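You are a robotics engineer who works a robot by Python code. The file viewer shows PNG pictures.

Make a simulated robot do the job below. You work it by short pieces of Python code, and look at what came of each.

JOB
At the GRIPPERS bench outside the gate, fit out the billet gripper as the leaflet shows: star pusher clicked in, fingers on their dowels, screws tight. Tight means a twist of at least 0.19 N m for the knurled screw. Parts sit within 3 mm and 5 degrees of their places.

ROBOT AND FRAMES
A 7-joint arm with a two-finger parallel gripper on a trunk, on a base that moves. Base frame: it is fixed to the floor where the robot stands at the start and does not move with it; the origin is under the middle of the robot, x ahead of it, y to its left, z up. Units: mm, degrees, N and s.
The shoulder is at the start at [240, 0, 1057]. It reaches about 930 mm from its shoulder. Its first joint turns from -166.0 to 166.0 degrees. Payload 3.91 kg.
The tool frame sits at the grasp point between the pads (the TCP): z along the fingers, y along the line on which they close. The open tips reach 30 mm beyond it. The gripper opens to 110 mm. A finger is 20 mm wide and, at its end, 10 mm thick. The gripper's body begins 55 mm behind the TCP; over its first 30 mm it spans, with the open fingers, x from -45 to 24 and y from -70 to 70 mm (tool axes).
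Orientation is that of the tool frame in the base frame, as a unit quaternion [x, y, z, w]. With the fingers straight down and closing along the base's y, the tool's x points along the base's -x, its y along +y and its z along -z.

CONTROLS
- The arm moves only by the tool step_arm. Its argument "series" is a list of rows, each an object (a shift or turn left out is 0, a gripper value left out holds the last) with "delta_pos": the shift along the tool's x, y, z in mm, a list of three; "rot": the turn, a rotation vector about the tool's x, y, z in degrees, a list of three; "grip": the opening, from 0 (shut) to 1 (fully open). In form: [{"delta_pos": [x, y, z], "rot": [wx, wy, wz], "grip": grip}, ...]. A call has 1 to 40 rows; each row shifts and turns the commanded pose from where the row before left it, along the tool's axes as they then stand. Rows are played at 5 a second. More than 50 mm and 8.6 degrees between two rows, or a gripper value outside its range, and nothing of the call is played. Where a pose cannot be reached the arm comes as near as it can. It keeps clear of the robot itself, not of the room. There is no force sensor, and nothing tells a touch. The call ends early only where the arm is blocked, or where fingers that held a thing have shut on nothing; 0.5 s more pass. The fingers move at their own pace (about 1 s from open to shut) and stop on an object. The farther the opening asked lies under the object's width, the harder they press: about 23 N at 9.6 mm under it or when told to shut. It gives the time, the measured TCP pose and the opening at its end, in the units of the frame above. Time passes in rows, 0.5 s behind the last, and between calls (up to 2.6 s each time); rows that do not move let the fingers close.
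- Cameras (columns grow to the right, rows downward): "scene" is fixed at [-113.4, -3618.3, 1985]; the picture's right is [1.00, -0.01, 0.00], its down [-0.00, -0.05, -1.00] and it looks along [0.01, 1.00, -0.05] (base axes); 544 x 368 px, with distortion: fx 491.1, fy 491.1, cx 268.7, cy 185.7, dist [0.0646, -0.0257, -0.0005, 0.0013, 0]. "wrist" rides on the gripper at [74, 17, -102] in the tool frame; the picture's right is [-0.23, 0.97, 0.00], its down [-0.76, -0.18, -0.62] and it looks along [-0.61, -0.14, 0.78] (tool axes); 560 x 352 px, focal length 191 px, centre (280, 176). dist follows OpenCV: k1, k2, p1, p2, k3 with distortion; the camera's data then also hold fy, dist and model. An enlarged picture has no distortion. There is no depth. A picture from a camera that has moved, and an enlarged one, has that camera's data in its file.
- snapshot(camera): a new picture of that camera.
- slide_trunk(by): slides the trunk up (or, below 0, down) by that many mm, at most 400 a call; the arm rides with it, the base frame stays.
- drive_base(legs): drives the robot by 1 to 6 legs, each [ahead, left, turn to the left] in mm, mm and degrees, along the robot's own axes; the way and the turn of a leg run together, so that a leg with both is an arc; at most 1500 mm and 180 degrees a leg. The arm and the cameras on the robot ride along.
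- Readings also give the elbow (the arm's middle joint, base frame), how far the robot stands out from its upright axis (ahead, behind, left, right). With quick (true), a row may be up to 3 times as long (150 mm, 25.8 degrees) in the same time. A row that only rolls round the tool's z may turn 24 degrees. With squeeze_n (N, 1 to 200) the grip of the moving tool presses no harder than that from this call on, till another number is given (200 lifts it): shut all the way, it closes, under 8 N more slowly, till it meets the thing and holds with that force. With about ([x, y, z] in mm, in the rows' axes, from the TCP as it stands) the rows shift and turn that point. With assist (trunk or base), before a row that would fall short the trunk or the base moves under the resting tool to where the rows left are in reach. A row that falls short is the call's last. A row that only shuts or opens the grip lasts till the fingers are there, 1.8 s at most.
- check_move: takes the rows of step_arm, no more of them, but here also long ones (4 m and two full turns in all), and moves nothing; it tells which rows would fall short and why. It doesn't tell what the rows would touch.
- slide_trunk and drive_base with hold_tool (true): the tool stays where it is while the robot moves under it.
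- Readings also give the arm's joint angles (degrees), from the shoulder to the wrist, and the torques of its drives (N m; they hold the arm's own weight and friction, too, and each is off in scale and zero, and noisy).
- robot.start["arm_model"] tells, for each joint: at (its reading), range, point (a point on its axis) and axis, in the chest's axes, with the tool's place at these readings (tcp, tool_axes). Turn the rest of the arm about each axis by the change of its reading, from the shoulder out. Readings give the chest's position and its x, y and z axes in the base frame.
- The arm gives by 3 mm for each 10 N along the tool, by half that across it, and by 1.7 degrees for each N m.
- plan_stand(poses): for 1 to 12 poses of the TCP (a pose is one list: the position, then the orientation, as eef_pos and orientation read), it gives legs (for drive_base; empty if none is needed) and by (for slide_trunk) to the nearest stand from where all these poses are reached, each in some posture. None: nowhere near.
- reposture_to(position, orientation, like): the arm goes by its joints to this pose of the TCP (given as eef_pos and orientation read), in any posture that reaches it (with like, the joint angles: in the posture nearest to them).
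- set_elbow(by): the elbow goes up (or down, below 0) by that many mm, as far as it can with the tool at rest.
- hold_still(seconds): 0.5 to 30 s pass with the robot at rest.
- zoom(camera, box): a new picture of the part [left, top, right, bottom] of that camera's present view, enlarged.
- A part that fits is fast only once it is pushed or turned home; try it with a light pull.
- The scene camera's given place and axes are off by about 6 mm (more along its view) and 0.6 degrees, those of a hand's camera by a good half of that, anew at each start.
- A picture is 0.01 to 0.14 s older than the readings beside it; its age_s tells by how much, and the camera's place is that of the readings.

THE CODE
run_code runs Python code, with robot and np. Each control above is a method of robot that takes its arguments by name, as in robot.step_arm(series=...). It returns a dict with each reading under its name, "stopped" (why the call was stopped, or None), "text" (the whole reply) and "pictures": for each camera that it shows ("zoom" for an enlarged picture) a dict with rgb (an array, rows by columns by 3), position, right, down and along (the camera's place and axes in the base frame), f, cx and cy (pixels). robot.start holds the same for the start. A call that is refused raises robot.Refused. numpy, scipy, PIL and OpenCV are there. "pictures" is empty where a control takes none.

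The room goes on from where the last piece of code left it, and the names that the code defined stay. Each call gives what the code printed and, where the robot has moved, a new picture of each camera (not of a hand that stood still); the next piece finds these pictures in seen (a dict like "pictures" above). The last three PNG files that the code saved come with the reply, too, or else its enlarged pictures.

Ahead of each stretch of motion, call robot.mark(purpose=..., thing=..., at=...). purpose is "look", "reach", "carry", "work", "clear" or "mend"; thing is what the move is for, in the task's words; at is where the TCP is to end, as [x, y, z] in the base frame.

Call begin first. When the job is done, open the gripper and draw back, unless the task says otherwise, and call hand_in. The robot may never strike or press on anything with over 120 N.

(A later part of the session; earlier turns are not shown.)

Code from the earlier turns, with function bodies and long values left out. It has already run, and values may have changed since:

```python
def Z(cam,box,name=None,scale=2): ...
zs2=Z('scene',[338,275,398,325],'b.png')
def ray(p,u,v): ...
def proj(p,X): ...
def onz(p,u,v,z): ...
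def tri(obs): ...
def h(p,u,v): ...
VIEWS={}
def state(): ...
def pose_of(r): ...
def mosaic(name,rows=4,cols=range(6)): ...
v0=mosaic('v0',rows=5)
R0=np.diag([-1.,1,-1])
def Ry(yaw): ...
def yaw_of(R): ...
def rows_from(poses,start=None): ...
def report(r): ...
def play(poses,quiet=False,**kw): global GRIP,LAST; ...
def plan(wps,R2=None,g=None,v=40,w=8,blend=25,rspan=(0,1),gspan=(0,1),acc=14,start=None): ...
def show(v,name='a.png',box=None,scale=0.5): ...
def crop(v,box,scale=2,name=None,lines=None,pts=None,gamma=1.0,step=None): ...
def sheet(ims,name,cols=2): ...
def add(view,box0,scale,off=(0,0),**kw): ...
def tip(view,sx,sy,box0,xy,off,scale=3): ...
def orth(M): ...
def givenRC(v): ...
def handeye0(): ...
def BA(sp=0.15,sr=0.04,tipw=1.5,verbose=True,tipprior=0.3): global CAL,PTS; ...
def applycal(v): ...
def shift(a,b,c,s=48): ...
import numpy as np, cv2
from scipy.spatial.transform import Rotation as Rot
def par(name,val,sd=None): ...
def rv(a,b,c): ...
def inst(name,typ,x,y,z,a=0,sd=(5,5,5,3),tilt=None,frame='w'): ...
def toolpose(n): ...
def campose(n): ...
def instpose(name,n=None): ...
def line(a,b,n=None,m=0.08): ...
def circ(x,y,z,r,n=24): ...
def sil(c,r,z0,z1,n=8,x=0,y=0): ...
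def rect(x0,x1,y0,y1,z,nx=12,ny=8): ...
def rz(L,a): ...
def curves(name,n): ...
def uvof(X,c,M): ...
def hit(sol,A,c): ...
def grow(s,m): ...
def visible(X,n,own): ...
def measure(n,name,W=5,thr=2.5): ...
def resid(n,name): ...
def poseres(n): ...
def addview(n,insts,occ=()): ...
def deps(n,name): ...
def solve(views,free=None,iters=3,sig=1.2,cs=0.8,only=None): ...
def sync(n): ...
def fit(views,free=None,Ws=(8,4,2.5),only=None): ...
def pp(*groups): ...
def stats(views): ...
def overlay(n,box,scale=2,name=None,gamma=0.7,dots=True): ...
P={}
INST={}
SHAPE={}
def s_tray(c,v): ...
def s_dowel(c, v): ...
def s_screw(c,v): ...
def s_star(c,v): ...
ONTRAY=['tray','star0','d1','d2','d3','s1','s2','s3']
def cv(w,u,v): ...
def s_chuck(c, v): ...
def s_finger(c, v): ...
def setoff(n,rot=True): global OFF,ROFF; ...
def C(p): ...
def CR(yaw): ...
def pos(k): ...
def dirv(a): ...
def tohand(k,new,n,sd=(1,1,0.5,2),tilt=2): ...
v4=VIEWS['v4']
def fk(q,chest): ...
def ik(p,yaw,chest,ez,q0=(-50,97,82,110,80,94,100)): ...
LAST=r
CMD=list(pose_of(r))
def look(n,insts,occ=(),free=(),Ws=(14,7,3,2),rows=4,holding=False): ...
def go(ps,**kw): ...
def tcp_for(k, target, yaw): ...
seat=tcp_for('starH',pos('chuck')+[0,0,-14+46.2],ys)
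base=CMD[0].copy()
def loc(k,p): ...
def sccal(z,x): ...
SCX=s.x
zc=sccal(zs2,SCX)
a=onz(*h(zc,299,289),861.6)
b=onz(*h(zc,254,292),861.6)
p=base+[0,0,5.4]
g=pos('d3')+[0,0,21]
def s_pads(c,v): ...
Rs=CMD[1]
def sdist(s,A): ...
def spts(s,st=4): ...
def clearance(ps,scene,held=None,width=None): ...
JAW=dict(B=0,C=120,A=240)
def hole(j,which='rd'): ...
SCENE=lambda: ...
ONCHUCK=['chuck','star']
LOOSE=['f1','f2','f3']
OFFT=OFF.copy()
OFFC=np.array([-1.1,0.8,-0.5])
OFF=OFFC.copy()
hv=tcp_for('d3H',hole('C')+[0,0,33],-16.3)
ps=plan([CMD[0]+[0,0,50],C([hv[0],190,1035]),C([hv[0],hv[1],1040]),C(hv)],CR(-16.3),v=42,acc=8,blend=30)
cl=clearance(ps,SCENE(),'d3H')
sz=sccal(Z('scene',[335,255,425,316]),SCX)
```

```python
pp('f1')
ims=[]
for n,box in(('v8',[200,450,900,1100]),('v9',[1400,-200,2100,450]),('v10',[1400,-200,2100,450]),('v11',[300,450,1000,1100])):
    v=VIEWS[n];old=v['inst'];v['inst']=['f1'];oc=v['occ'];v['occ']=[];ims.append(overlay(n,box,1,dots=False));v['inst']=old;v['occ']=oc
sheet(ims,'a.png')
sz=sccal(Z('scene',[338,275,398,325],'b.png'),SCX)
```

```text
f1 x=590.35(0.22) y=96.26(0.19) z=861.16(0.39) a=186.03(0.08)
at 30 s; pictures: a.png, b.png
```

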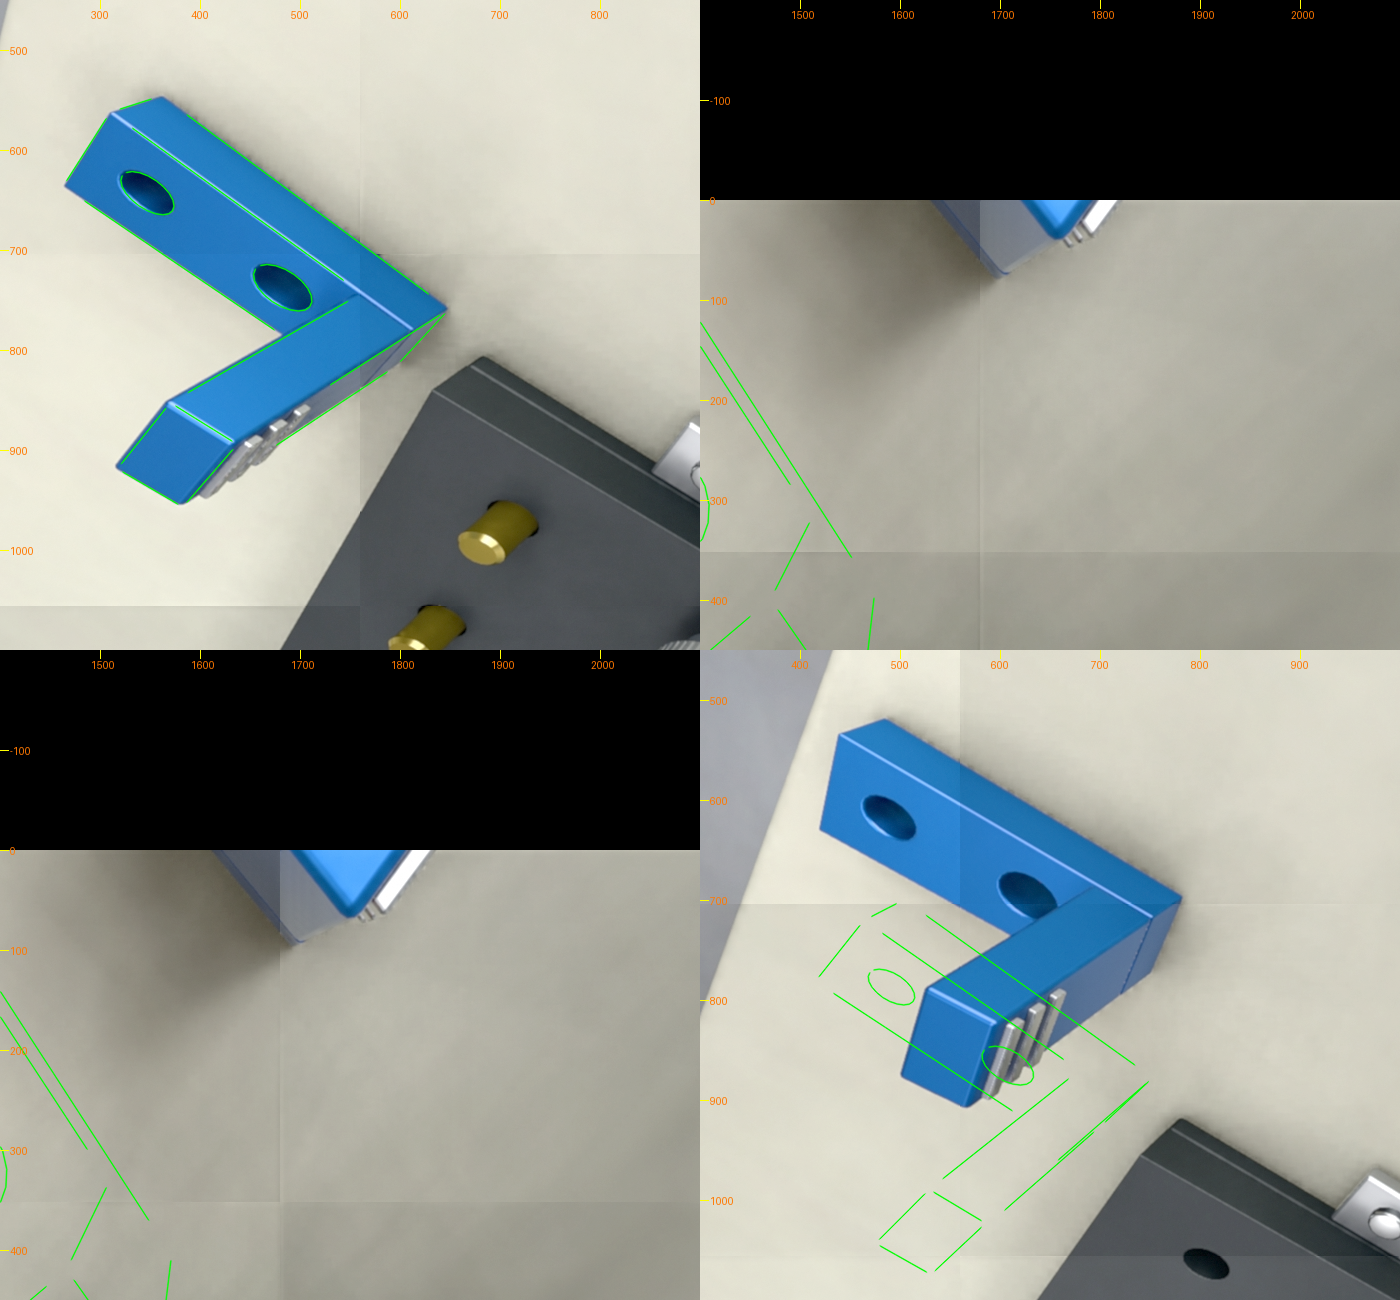

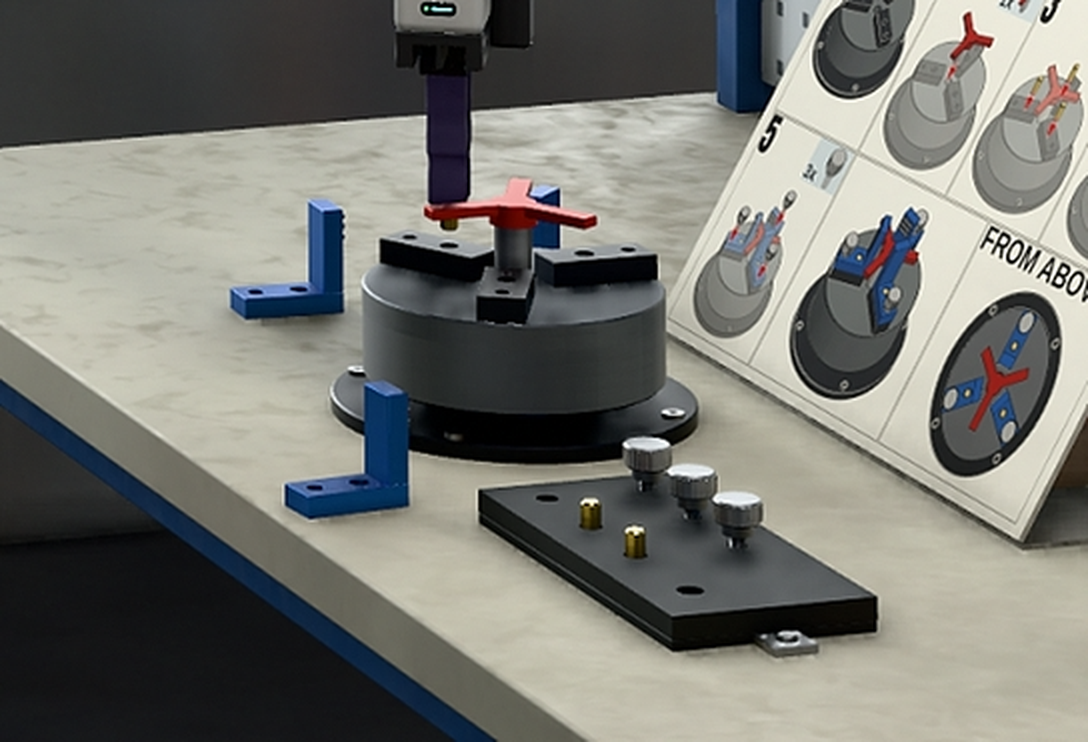

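```python
v11=VIEWS['v11']
a=onz(v11,300+1027-700,450+894-650,861.6);b=onz(v11,300+889-700,450+818-650,861.6);print(a,b)
inst('f1b','finger',*a,np.degrees(np.arctan2(*(b-a)[1::-1])),sd=(5,5,0.5,5))
v11['inst'].remove('f1');v11['inst']+=['f1b','d3H'];v11['occ']=[]
fit(['v11'],free=['f1b'],only=['f1b']);LOOSE=['f1b','f2','f3']
for n in('v9','v10'): VIEWS[n]['occ']=['f1b']
par('DOWEL.l',24,2);par('d3H.rx',0.08,0.3);par('d3H.ry',0.05,0.3)
fit(['v11'],free=['v11','DOWEL.l','d3H']);pp('f1b','DOWEL','d3H');stats(['v11']);setoff('v11',rot=False)
o,R=instpose('d3H','v11');print('tip-hole',o+R@[0,0,-P['DOWEL.l']]-hole('C'))
overlay('v11',[1450,650,1750,950],4,'a.png')
# hole depth from the earlier view
P['CHUCK.cd0']=0
L=[proj(v4,circ(*hole(j)[:2],hole(j)[2]-d,5.2,48)) for j in 'AB' for d in(12,14)]
crop(v4,[1640,330,2160,600],3,'b.png',lines=L,gamma=0.7)
```

```text
[566.77 143.45 861.6 ] [542.71 134.42 861.6 ]
f1b x=566.98(0.04) y=142.65(0.27) z=861.14(0.26) a=-160.58(0.14)
DOWEL r=4.99(0.02) rt=4.05(0.01) l=24.89(0.33)
d3H x=-0.09(0.13) y=-0.02(0.09) z=-21.47(0.20) rx=0.29(0.24) ry=0.01(0.29)
v11 chuck:220/0.53 star:48/0.36 f3:133/0.25 tray:85/0.08 f1b:133/0.53 d3H:28/0.28 | pose res [-0.04  0.04 -0.2  -0.56  0.23  0.46 -0.08 -0.11 -0.13  0.01  0.13  0.01]
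v11 true [652.76 337.24 989.  ] yaw -16.34 tilt [-0.07  0.  ] OFF [-1.01  0.71  0.59] [ 0.08  0.   -0.09]
tip-hole [0.14 0.08 9.2 ]
at 30 s; pictures: a.png, b.png
```

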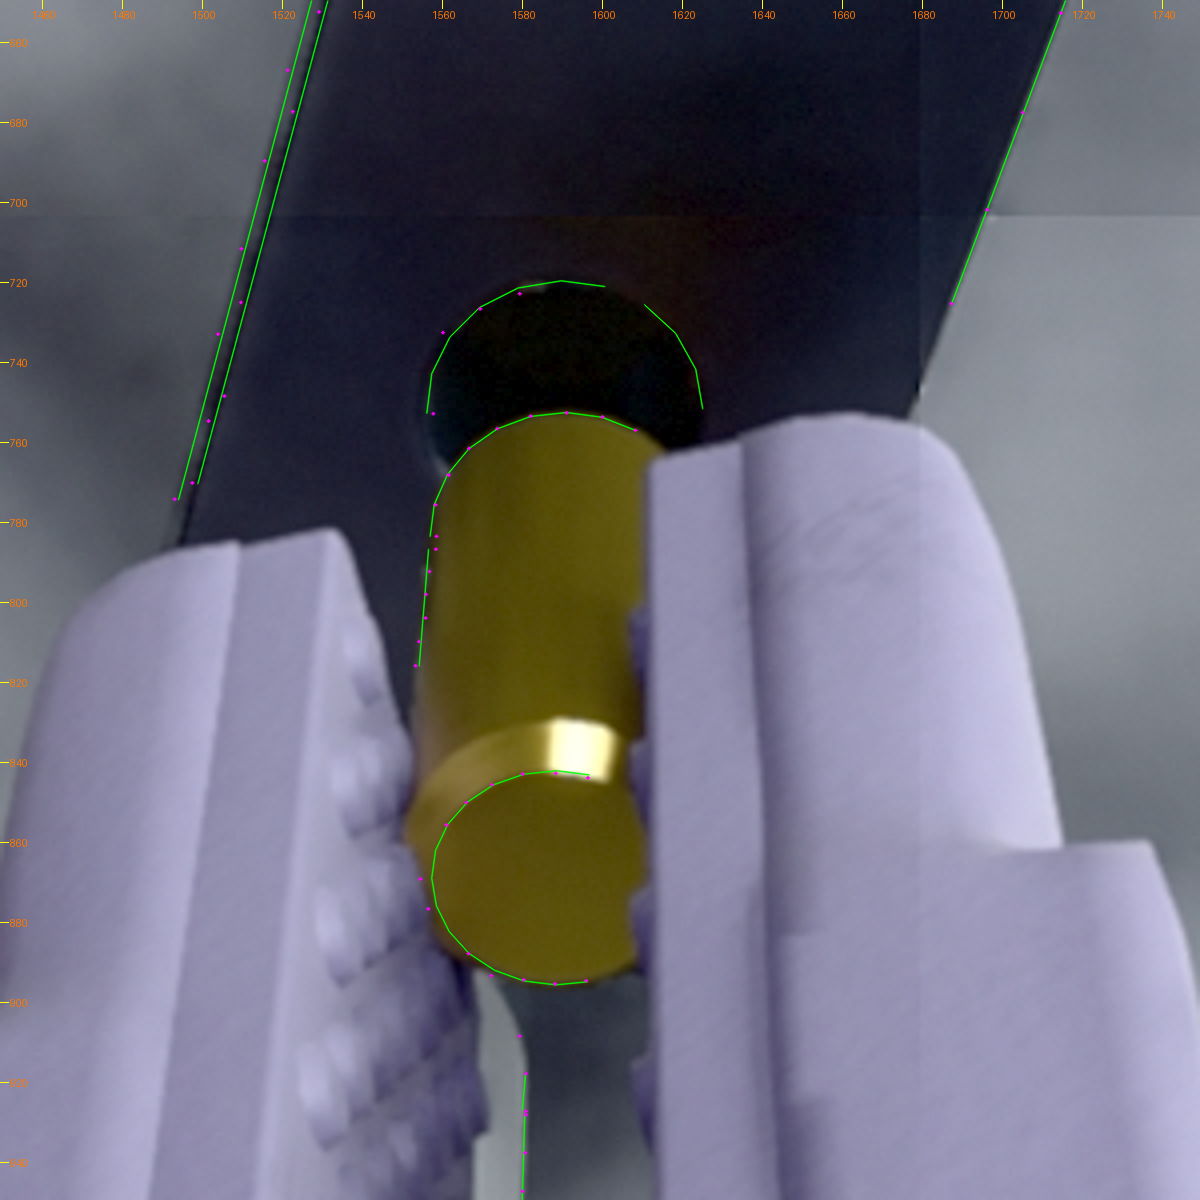

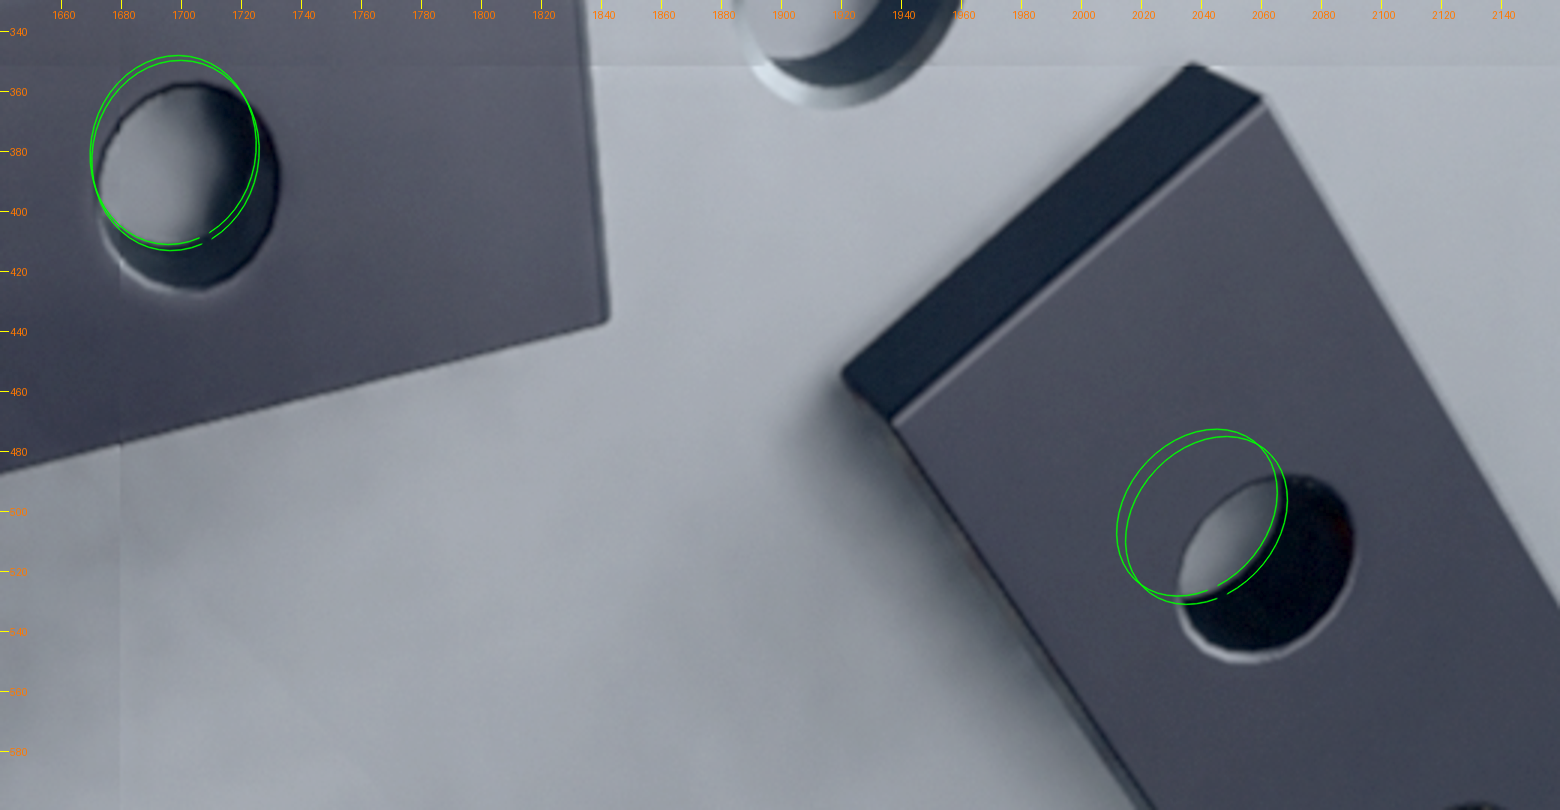

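```python
def insert_dowel(k,j,n,n2,over=4.5):
    global SEATCMD
    o,R=instpose(k,n);e=o+R@[0,0,-P['DOWEL.l']]-hole(j);print('tip-hole',e)
    assert np.hypot(*e[:2])<3 and e[2]>1.5
    top=CMD[0]-e;Rs=CMD[1]
    zs=([e[2]-1.0] if np.hypot(*e[:2])>0.5 else [])+[z for z in(5,2) if z<e[2]-1.2]+[-0.5,-3.5,-7.5,-11.5,-15,-14-over]
    robot.mark(purpose='work',thing='dowel',at=(top+OFF+[0,0,-14]).round(1).tolist())
    r=go([(top+[0,0,z],Rs,None) for z in zs]);SEATCMD=top+[0,0,-14]
    check_dowel(k,j,n2)
def check_dowel(k,j,n2):
    k2=k+n2;inst(k2,'dowel',*[P[k+'.'+a] for a in 'xyz'],sd=(0.2,0.5,3,None),frame='h')
    look(n2,ONCHUCK+LOOSE2()+['tray',k2],free=[k2],holding=True);pp(k2)
    o,R=instpose(k2,n2);print('dowel top - hole',o-hole(j))
LOOSE2=lambda:[k for k in LOOSE if k!='f2']
insert_dowel('d3H','C','v11','v12')
overlay('v12',[1350,550,1850,1000],2.5,'a.png',dots=False)
```

```text
tip-hole [0.14 0.08 9.2 ]
t 32.2 stop None pos [652.7 337.3 964.8] err [-0.92  0.86  4.09] rot err [ 0.   -0.21  0.04] yaw -16.2 w 8.7
  q [-55.2, 87.1, 87.1, 118.5, 91.2, 93.7, 133.2] tau [-0.2, 18.22, -4.95, -0.13, -0.05, -0.04, -0.01] elbow [460.7, 641.0, 1147.7] chest [123.2, 367.9, 1161.3]
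v12 chuck:192/0.56 star:45/0.75 f1b:132/0.58 f3:124/0.26 tray:78/0.11 d3Hv12:14/0.24 | pose res [ 0.29 -0.12  0.8   0.01  0.35  0.02  0.01 -0.04 -0.1   0.02 -0.01  0.05]
v12 true [652.99 337.18 965.6 ] yaw -16.31 tilt [-0.13 -0.25] OFF [-0.63  0.74  4.89] [ 0.02 -0.25 -0.06]
d3Hv12 x=-0.07(0.20) y=-0.03(0.10) z=-21.37(0.35)
dowel top - hole [ 0.45 -0.1  10.79]
at 32 s; pictures: scene, wrist, a.png
```

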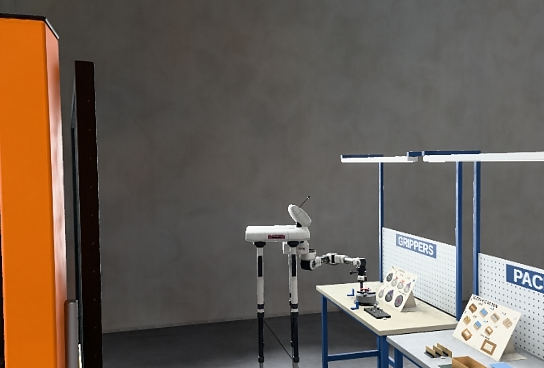

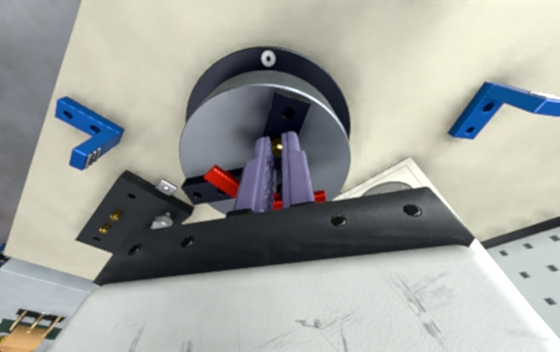

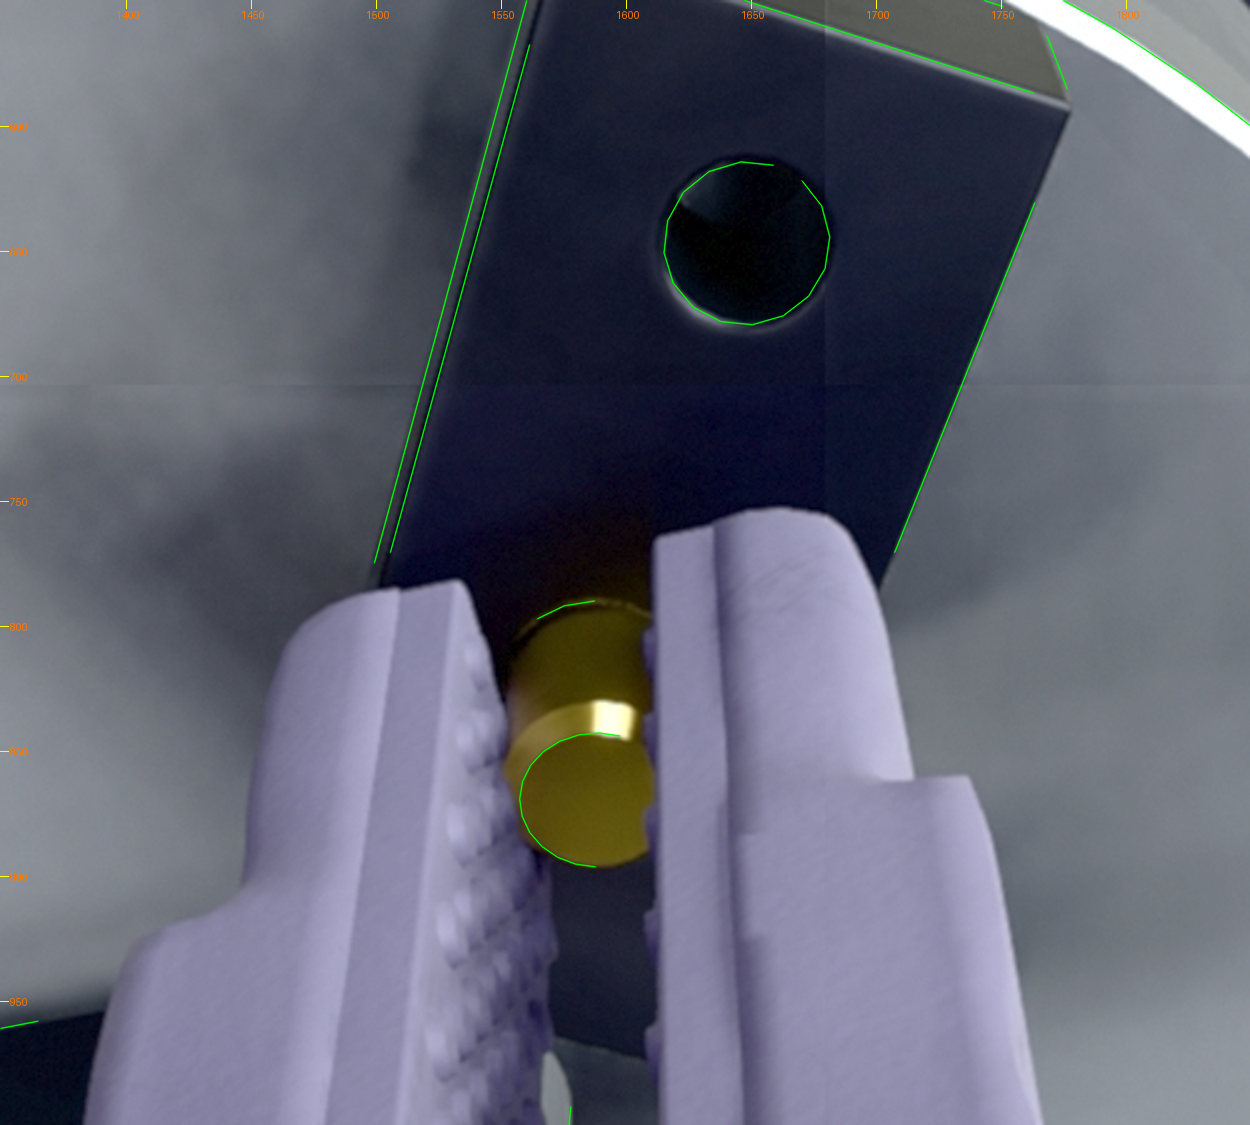

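```python
def pull(dz=2.0):
    return go([(SEATCMD+[0,0,z],CMD[1],None) for z in(-1.5,0.7,dz)])
r=pull();check_dowel('d3H','C','v13');crop(VIEWS['v13'],[1450,700,1750,950],2,'a.png')
```

```text
t 32.9 stop None pos [652.7 336.8 965.2] err [-0.92  0.36 -2.01] rot err [ 0.28  0.1  -0.08] yaw -16.3 w 8.7
  q [-55.0, 87.4, 86.9, 118.5, 90.8, 94.0, 133.0] tau [0.41, 21.92, -9.88, -0.43, 0.15, -0.59, -0.04] elbow [460.1, 642.5, 1150.8] chest [125.3, 367.8, 1161.1]
v13 chuck:187/0.46 star:46/0.79 f1b:130/0.58 f3:125/0.27 tray:78/0.08 d3Hv13:14/0.17 | pose res [ 0.29 -0.09  0.81  0.78  0.97 -0.25 -0.06 -0.02  0.05  0.01  0.07  0.01]
v13 true [652.99 336.71 966.01] yaw -16.28 tilt [0.07 0.08] OFF [-0.63  0.26 -1.2 ] [ 0.22  0.08 -0.03]
d3Hv13 x=-0.06(0.20) y=-0.02(0.10) z=-21.31(0.35)
dowel top - hole [ 0.33 -0.49 11.26]
at 33 s; pictures: scene, wrist, a.png
```

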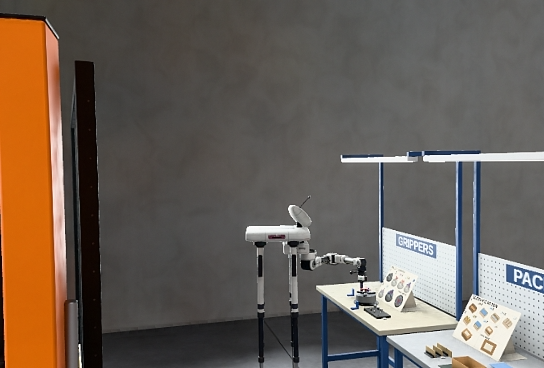

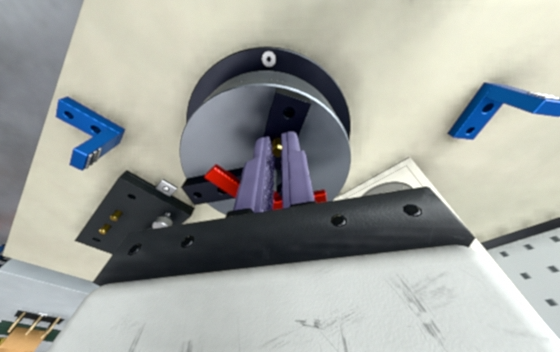

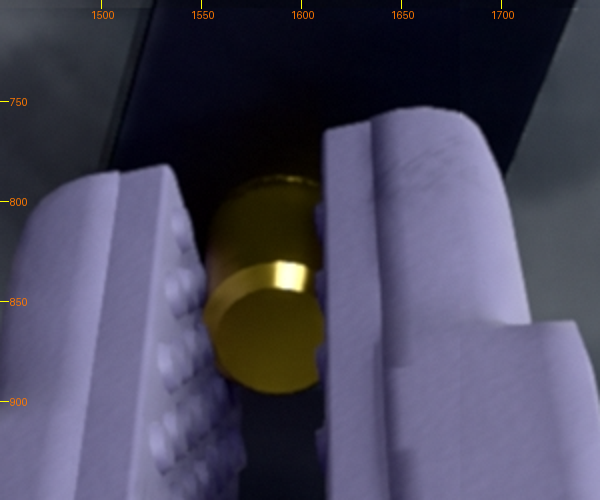

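```python
par('DOWEL.l',25)
def release(g,thing,down=-1.5):
    p=SEATCMD+[0,0,down];Rs=CMD[1]
    go([(p,Rs,None)],quiet=True) if False else None
    return [(p,Rs,None),(SEATCMD+[0,0,-0.5],Rs,None),(SEATCMD+[0,0,-0.5],Rs,g)]
inst('dC','dowel',*(42*dirv(120)+[0,0,11]),sd=(.3,.3,.5,None),frame='chuck');ONCHUCK.append('dC')
robot.mark(purpose='clear',thing='dowel',at=(hole('C')+[0,0,80]).round(1).tolist())
r=go(release(19/110,'dowel'))
def fetch(k,n,yaw=-16.3,dz=21.2,opening=26,top=1018,thing='dowel'):
    global OFF
    g=pos(k)+[0,0,dz];p0=CMD[0].copy();OFF=OFFT.copy()
    robot.mark(purpose='reach',thing=thing,at=g.round(1).tolist())
    ym=min(p0[1]-50,195)
    ps=plan([[p0[0],p0[1],top+4],C([p0[0]+(g[0]-p0[0])*(ym-p0[1])/(g[1]-p0[1]),ym,top]),C(g+[0,0,50]),C(g)],CR(yaw),g=opening/110,gspan=(0.25,1),rspan=(0.15,0.85),v=42,acc=9,blend=30)
    cl=clearance(ps,SCENE());assert min(cl)>1.5
    go(ps);look(n,ONTRAY,occ=LOOSE);return g
g=fetch('d2','v14');print(g)
overlay('v14',[600,0,3200,1200],0.5,'a.png',dots=False)
```

```text
t 34.0 stop None pos [655.3 337.2 965.4] err [1.68 0.76 0.69] rot err [ 0.28  0.1  -0.08] yaw -16.3 w 18.6
  q [-54.8, 87.4, 87.1, 118.2, 90.9, 93.9, 133.1] tau [-0.54, 21.38, -9.06, -0.17, 0.12, -0.07, -0.01] elbow [461.0, 640.8, 1146.8] chest [125.3, 367.7, 1161.3]
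clear 2:star 4:star 6:star 20:star 25:star 28:star 52:chuck 54:chuck 67:s3 50:s3 39:d2 19:d2 9:d2 4:tray
t 37.3 stop None pos [664.9  40.1 902.9] err [-0.48 -0.33  1.72] rot err [ 0.28  0.1  -0.08] yaw -16.3 w 25.7
  q [-9.5, 85.7, 93.5, 91.9, 94.4, 86.7, 113.7] tau [-0.56, 26.54, -9.4, 0.51, 0.0, -0.09, 0.0] elbow [584.3, 390.7, 1132.9] chest [125.8, 367.4, 1159.7]
v14 tray:94/0.22 d2:33/0.38 s3:60/0.42 | pose res [ 0.69  0.19 -1.01 -0.31 -0.21 -0.57 -0.03 -0.03 -0.03  0.03  0.03  0.09]
v14 true [665.59  40.29 901.89] yaw -16.35 tilt [0.1  0.06] OFF [ 0.21 -0.14  0.71] [ 0.25  0.06 -0.1 ]
[665.84  40.67 901.48]
at 37 s; pictures: scene, wrist, a.png
```

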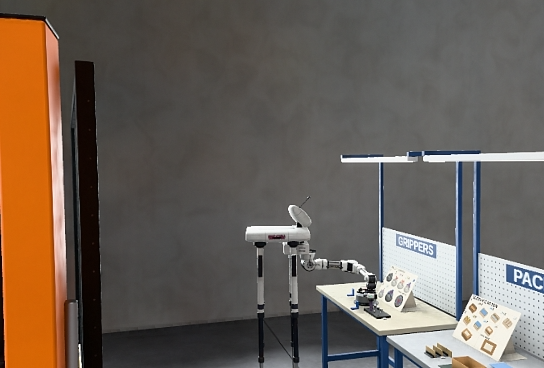

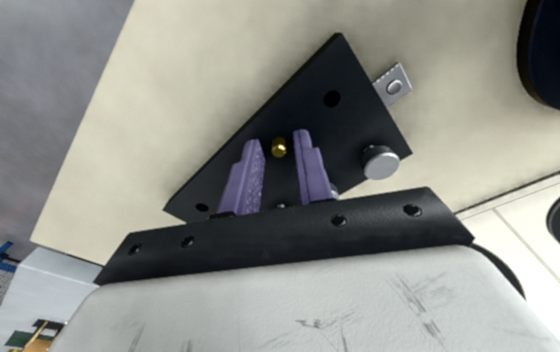

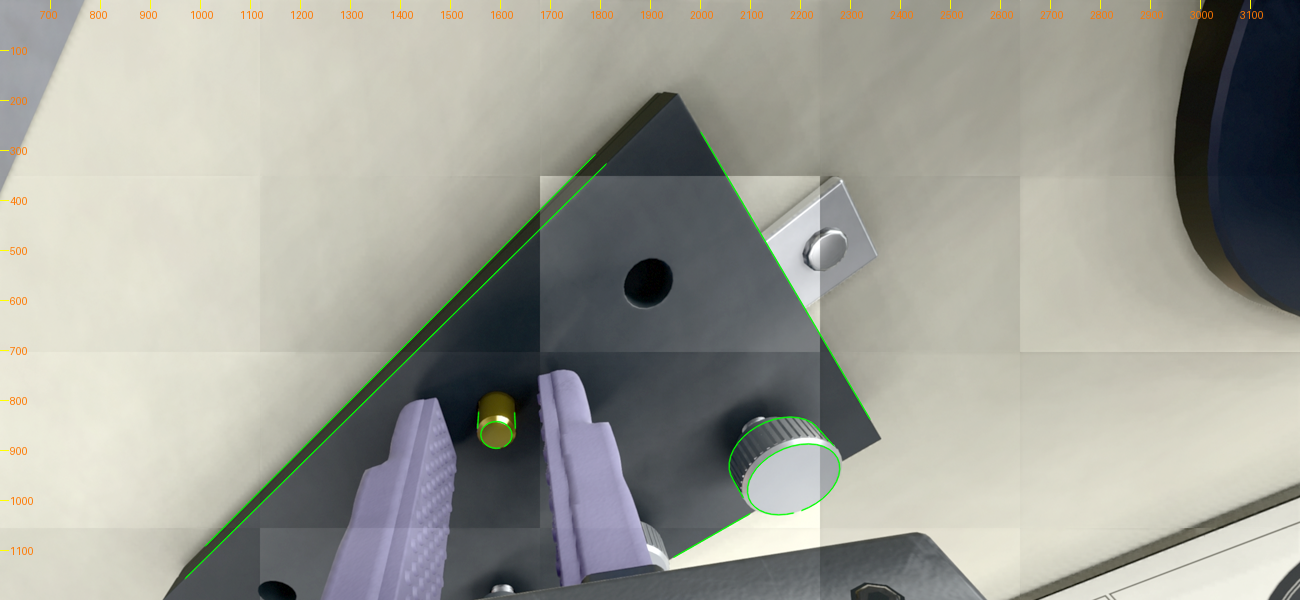

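```python
def grab(k,g,n,gv=0.0,tilt=0.4):
    global OFFT
    Rs=CMD[1];OFFT=OFF.copy()
    go([(C(g),Rs,gv)]*3)
    ONTRAY.remove(k)
    look(n,ONTRAY,occ=LOOSE+[k],holding=True)
    tohand(k,k+'H',n,sd=(1,1,0.2,None),tilt=tilt)
    VIEWS[n]['occ']=list(LOOSE);VIEWS[n]['inst'].append(k+'H');fit([n],free=[k+'H'],only=[k+'H'],Ws=(6,3,2));pp(k+'H')
def carry_dowel(k,j,n,yaw=-16.3,top=1030):
    global OFF,OFFC
    OFF=OFFC.copy()
    hv=tcp_for(k,hole(j)+[0,0,30],yaw);p0=CMD[0].copy();ym=min(hv[1]-60,190)
    ps=plan([p0+[0,0,55],C([p0[0]+(hv[0]-p0[0])*(ym-p0[1])/(hv[1]-p0[1]),ym,top]),C([hv[0],hv[1],top+5]),C(hv)],CR(yaw),rspan=(0.15,0.85),v=42,acc=8,blend=30)
    cl=clearance(ps,SCENE(),k);assert min(cl[3:-2])>6
    robot.mark(purpose='carry',thing='dowel',at=(hv-[0,0,19]).round(1).tolist())
    go(ps);look(n,ONCHUCK+LOOSE2()+['tray',k],free=[k],holding=True);pp(k);OFFC=OFF.copy()
    o,R=instpose(k,n);print('tip-hole',o+R@[0,0,-P['DOWEL.l']]-hole(j))
OFFC=np.array([-1.0,0.6,0.6])
grab('d2',g,'v15');assert 7.5<LAST['grip_width']<10.5
carry_dowel('d2H','B','v16')
overlay('v16',[200,0,3200,1200],0.5,'a.png',dots=False);overlay('v16',[1450,650,1750,950],3,'b.png')
```

```text
t 38.4 stop None pos [665.2  41.1 900.5] err [-0.43  0.28 -0.28] rot err [ 0.28  0.1  -0.08] yaw -16.3 w 8.8
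  q [-9.6, 85.6, 93.6, 92.1, 94.5, 86.6, 113.7] tau [0.04, 26.45, -9.48, 0.15, -0.04, 0.03, -0.02] elbow [583.8, 392.7, 1128.5] chest [125.8, 367.4, 1159.6]
v15 tray:91/0.20 d1:14/0.10 s2:21/0.59 s3:59/0.22 | pose res [ 0.11  0.24  0.37 -0.13 -0.27  0.09 -0.03 -0.05 -0.01  0.06  0.04 -0.04]
v15 true [665.31  41.34 900.87] yaw -16.33 tilt [0.1  0.05] OFF [-0.32  0.52  0.09] [ 0.25  0.05 -0.08]
d2H x=0.73(0.00) y=-0.52(0.00) z=-20.58(0.00) rx=-0.08(0.00) ry=-0.08(0.00)
d2H x=0.76(0.13) y=-0.01(0.10) z=-20.60(0.20) rx=-0.07(0.40) ry=-0.02(0.39)
clear -8:tray -2:tray 14:tray 37:tray 47:s3 53:s3 71:chuck 59:star 29:star 22:star 22:star 17:star 12:star 5:chuck
t 41.6 stop None pos [723.  316.8 984.7] err [0.47 0.44 1.26] rot err [ 0.28  0.1  -0.08] yaw -16.3 w 8.8
  q [-45.8, 90.6, 85.8, 103.5, 88.4, 94.0, 138.7] tau [-0.08, 24.16, -9.07, -1.01, 0.12, -0.09, -0.01] elbow [500.2, 600.6, 1163.4] chest [125.0, 367.7, 1156.3]
v16 chuck:190/0.60 star:124/0.24 dC:16/1.20 f1b:105/0.50 f3:87/0.18 tray:131/0.10 d2H:26/0.38 | pose res [-0.55 -0.31 -0.34  0.1   0.15 -0.78 -0.04 -0.01 -0.05 -0.14 -0.03  0.06]
v16 true [722.45 316.49 984.36] yaw -16.37 tilt [0.09 0.08] OFF [-0.08  0.14  0.92] [ 0.24  0.08 -0.12]
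d2H x=0.75(0.13) y=-0.04(0.09) z=-20.59(0.20) rx=-0.21(0.27) ry=0.11(0.24)
tip-hole [ 0.75 -0.5   5.33]
at 42 s; pictures: scene, wrist, a.png, b.png
```

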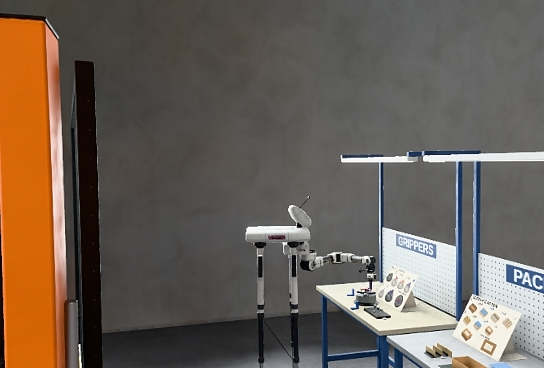

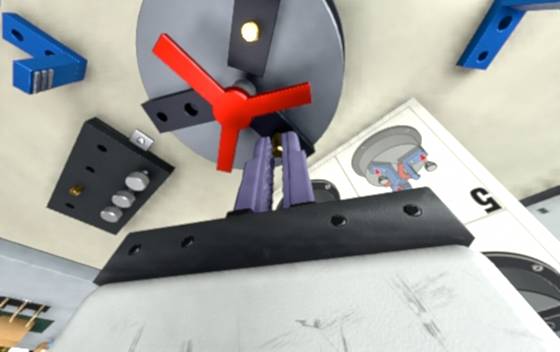

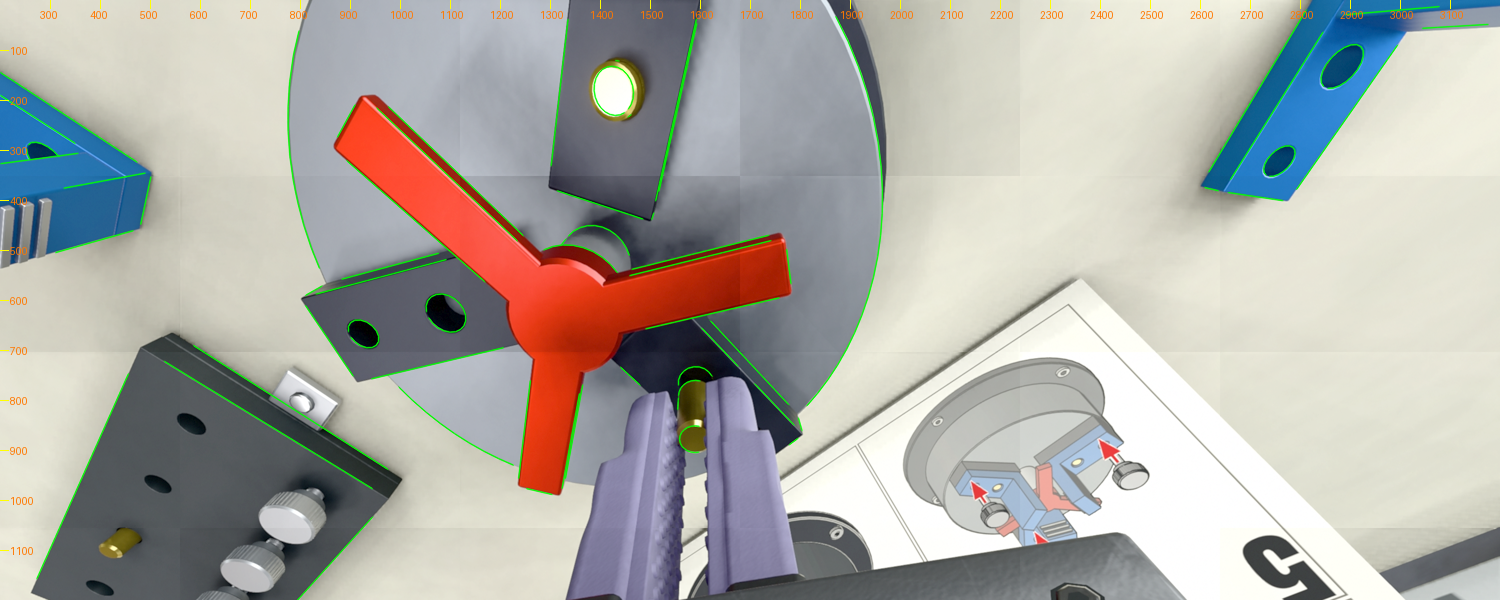

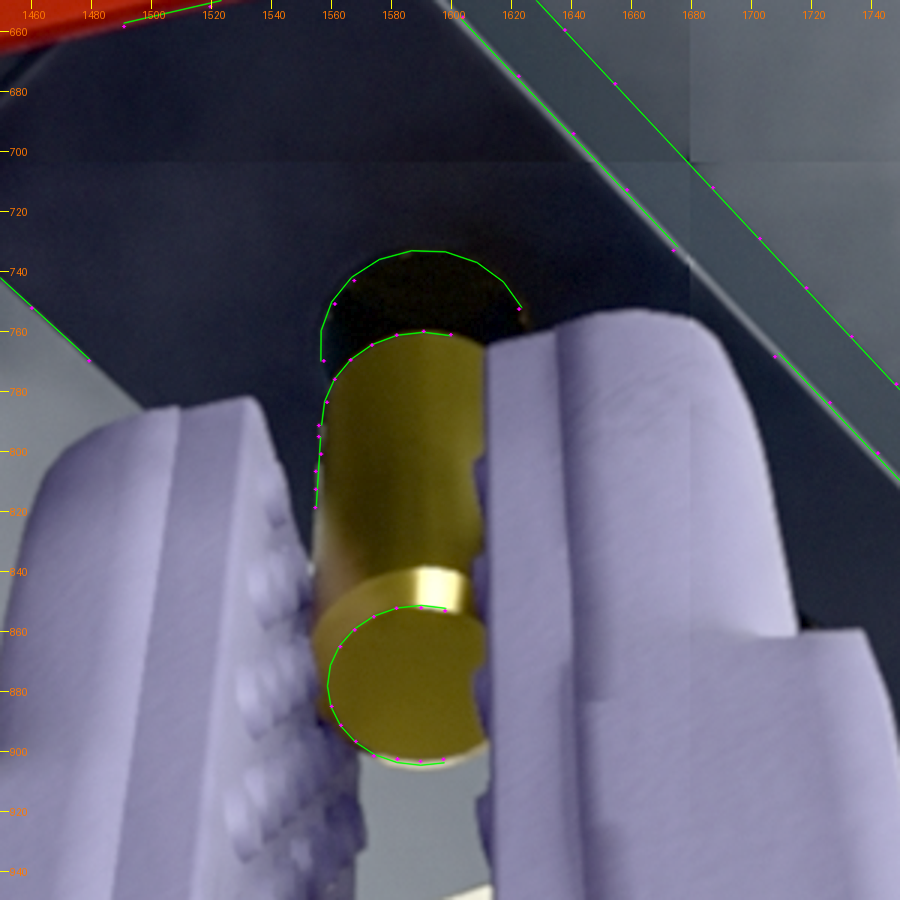

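```python
insert_dowel('d2H','B','v16','v17',over=4)
overlay('v17',[1350,550,1850,1000],2,'a.png',dots=False)
```

```text
tip-hole [ 0.75 -0.5   5.33]
t 43.3 stop None pos [722.2 317.3 964.1] err [0.42 0.44 4.  ] rot err [ 0.25 -0.13 -0.07] yaw -16.3 w 8.8
  q [-46.1, 89.2, 87.7, 103.9, 90.3, 92.5, 138.6] tau [0.76, 19.53, -5.9, 0.01, -0.21, -0.28, -0.02] elbow [498.5, 602.4, 1152.5] chest [124.4, 366.7, 1158.5]
v17 chuck:167/0.63 star:130/0.30 dC:15/1.31 f1b:75/0.65 f3:91/0.24 tray:119/0.10 d2Hv17:13/0.15 | pose res [-0.69 -0.25  0.73  0.74 -0.86 -0.07 -0.01 -0.01  0.   -0.03  0.12 -0.06]
v17 true [721.51 317.05 964.83] yaw -16.32 tilt [ 0.09 -0.14] OFF [-0.27  0.19  4.73] [ 0.24 -0.14 -0.07]
d2Hv17 x=0.76(0.20) y=-0.02(0.11) z=-20.53(0.35)
dowel top - hole [ 0.03  0.11 10.87]
at 43 s; pictures: scene, wrist, a.png
```

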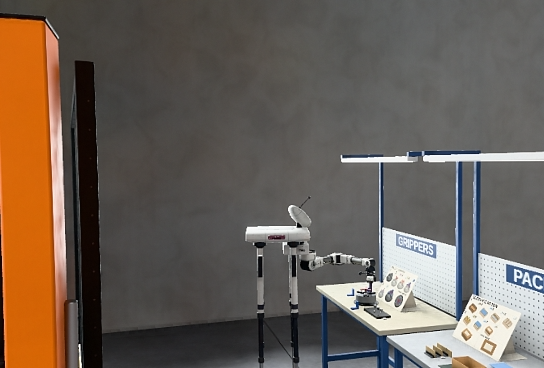

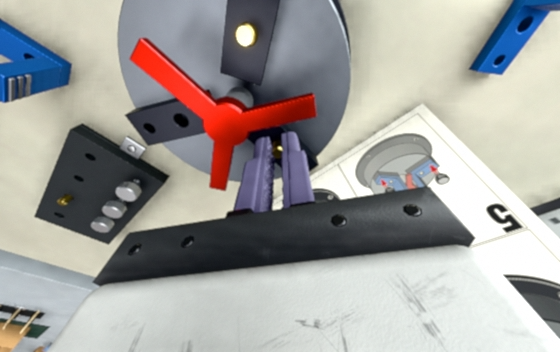

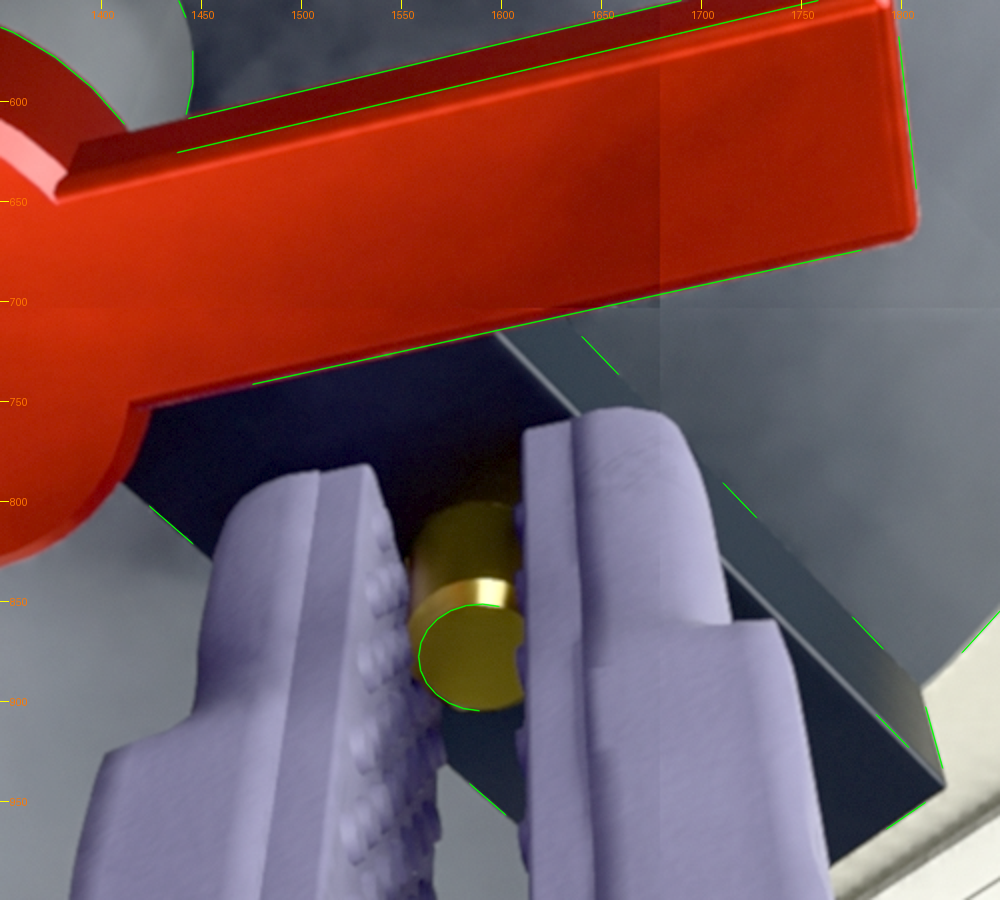

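```python
inst('dB','dowel',*(42*dirv(0)+[0,0,11]),sd=(.3,.3,.5,None),frame='chuck');ONCHUCK.append('dB')
robot.mark(purpose='clear',thing='dowel',at=(hole('B')+[0,0,80]).round(1).tolist())
r=go([(SEATCMD+[0,0,-0.5],CMD[1],None),(SEATCMD+[0,0,-0.3],CMD[1],17/110)])
g=fetch('d1','v18');print(g)
overlay('v18',[600,0,3200,1200],0.5,'a.png',dots=False)
```

```text
t 44.2 stop None pos [721.4 315.6 964.2] err [-0.38 -1.26  0.4 ] rot err [ 0.38 -0.03 -0.07] yaw -16.3 w 16.8
  q [-45.9, 89.3, 87.7, 103.9, 90.2, 92.5, 138.5] tau [-0.11, 23.92, -9.58, -0.88, 0.04, -0.04, 0.07] elbow [500.7, 602.2, 1156.0] chest [126.6, 366.9, 1156.9]
clear 2:chuck 5:dB 8:star 21:star 25:star 28:star 58:star 70:s3 57:s3 46:s2 41:s2 20:d1 9:d1 4:tray
t 47.4 stop None pos [676.8  -7.6 900.3] err [-0.7   0.23 -0.45] rot err [0.05 0.13 0.04] yaw -16.2 w 25.9
  q [-1.5, 85.7, 92.9, 82.1, 93.8, 86.5, 115.5] tau [0.38, 28.09, -8.91, -0.55, 0.11, -0.12, 0.02] elbow [582.9, 344.6, 1131.2] chest [124.8, 368.3, 1157.9]
v18 tray:90/0.35 d1:33/0.31 s2:61/0.37 s3:55/0.50 | pose res [-0.03 -0.02  0.05 -0.76  1.    0.26  0.02  0.   -0.05 -0.01 -0.03  0.06]
v18 true [676.77  -7.62 900.35] yaw -16.27 tilt [-0.08  0.13] OFF [-0.73  0.21 -0.4 ] [ 0.07  0.13 -0.02]
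[677.71  -7.97 901.46]
at 47 s; pictures: scene, wrist, a.png
```

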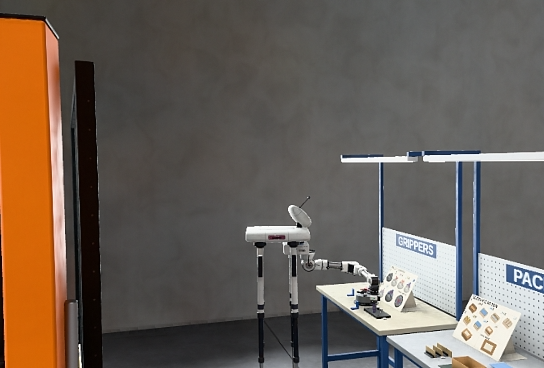

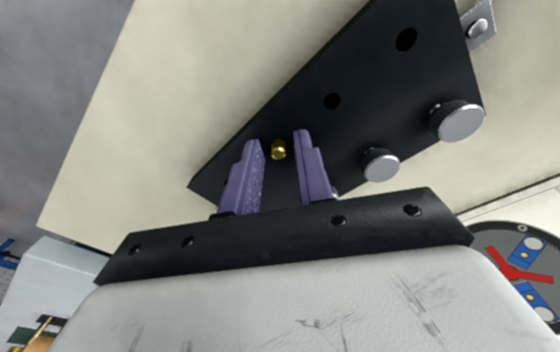

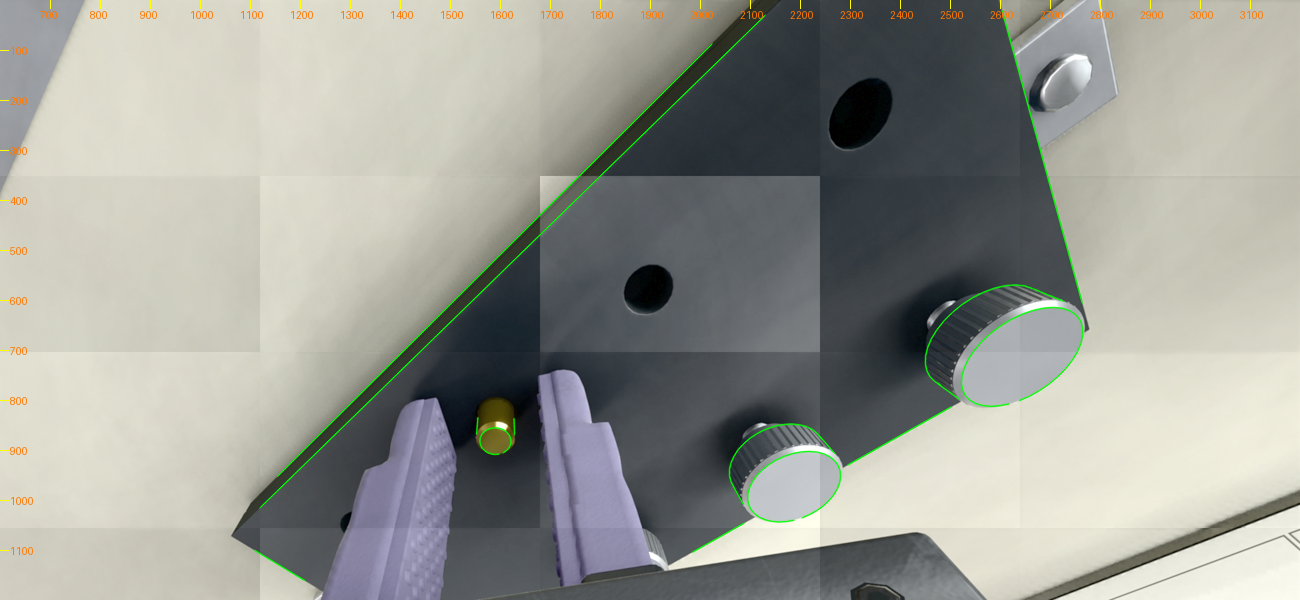

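```python
grab('d1',g,'v19');assert 7.5<LAST['grip_width']<10.5
OFFC=np.array([-0.5,0.4,0.6]);ROFF=rv(0.15,0.05,-0.07)
carry_dowel('d1H','A','v20',yaw=15,top=1012)
overlay('v20',[200,0,3200,1200],0.5,'a.png',dots=False);overlay('v20',[1450,650,1750,950],3,'b.png')
```

```text
t 48.1 stop None pos [679.3  -7.8 901.4] err [ 0.86  0.38 -0.46] rot err [0.04 0.02 0.04] yaw -16.2 w 8.8
  q [-1.4, 85.8, 92.8, 81.9, 93.7, 86.5, 115.7] tau [-0.02, 28.62, -9.19, 0.26, -0.01, -0.03, 0.02] elbow [583.9, 340.4, 1129.0] chest [124.8, 368.3, 1157.9]
v19 tray:32/0.17 s1:14/0.83 s2:25/0.77 s3:14/0.76 | pose res [-0.48  0.13 -0.15 -0.28  0.22 -0.15  0.03  0.03 -0.03 -0.05  0.    0.01]
v19 true [678.82  -7.67 901.25] yaw -16.24 tilt [-0.08  0.05] OFF [ 0.39  0.51 -0.62] [0.07 0.05 0.01]
d1H x=-0.98(0.00) y=-0.57(0.00) z=-20.98(0.00) rx=0.09(0.00) ry=-0.02(0.00)
d1H x=-1.04(0.17) y=-1.05(0.13) z=-20.98(0.20) rx=0.10(0.40) ry=-0.02(0.40)
clear -8:tray -1:tray 16:tray 37:tray 47:s2 51:s2 55:s3 56:chuck 36:chuck 35:star 17:star 10:star 5:chuck
t 51.1 stop None pos [668.9 269.4 984. ] err [-2.    1.89  0.18] rot err [-0.08  0.02 -0.25] yaw 14.8 w 8.8
  q [-44.0, 90.5, 85.6, 113.0, 87.8, 93.6, 96.0] tau [-0.33, 21.7, -9.16, -1.18, 0.06, -0.09, 0.07] elbow [504.1, 593.2, 1164.2] chest [124.8, 368.3, 1157.6]
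v20 chuck:198/0.56 star:96/0.52 dC:27/1.10 dB:32/0.39 f1b:22/0.93 f3:90/0.62 tray:110/0.12 d1H:11/1.27 | pose res [ 1.29 -1.05  0.09 -0.36 -1.28  0.21  0.07 -0.04  0.12 -0.01 -0.01  0.01]
v20 true [670.19 268.35 984.09] yaw 14.94 tilt [-0.16 -0.07] OFF [-0.71  0.85  0.27] [-0.01 -0.02 -0.13]
d1H x=-0.79(0.16) y=-1.04(0.18) z=-20.98(0.20) rx=0.18(0.36) ry=-0.05(0.35)
tip-hole [0.08 0.48 4.68]
at 51 s; pictures: scene, wrist, a.png, b.png
```

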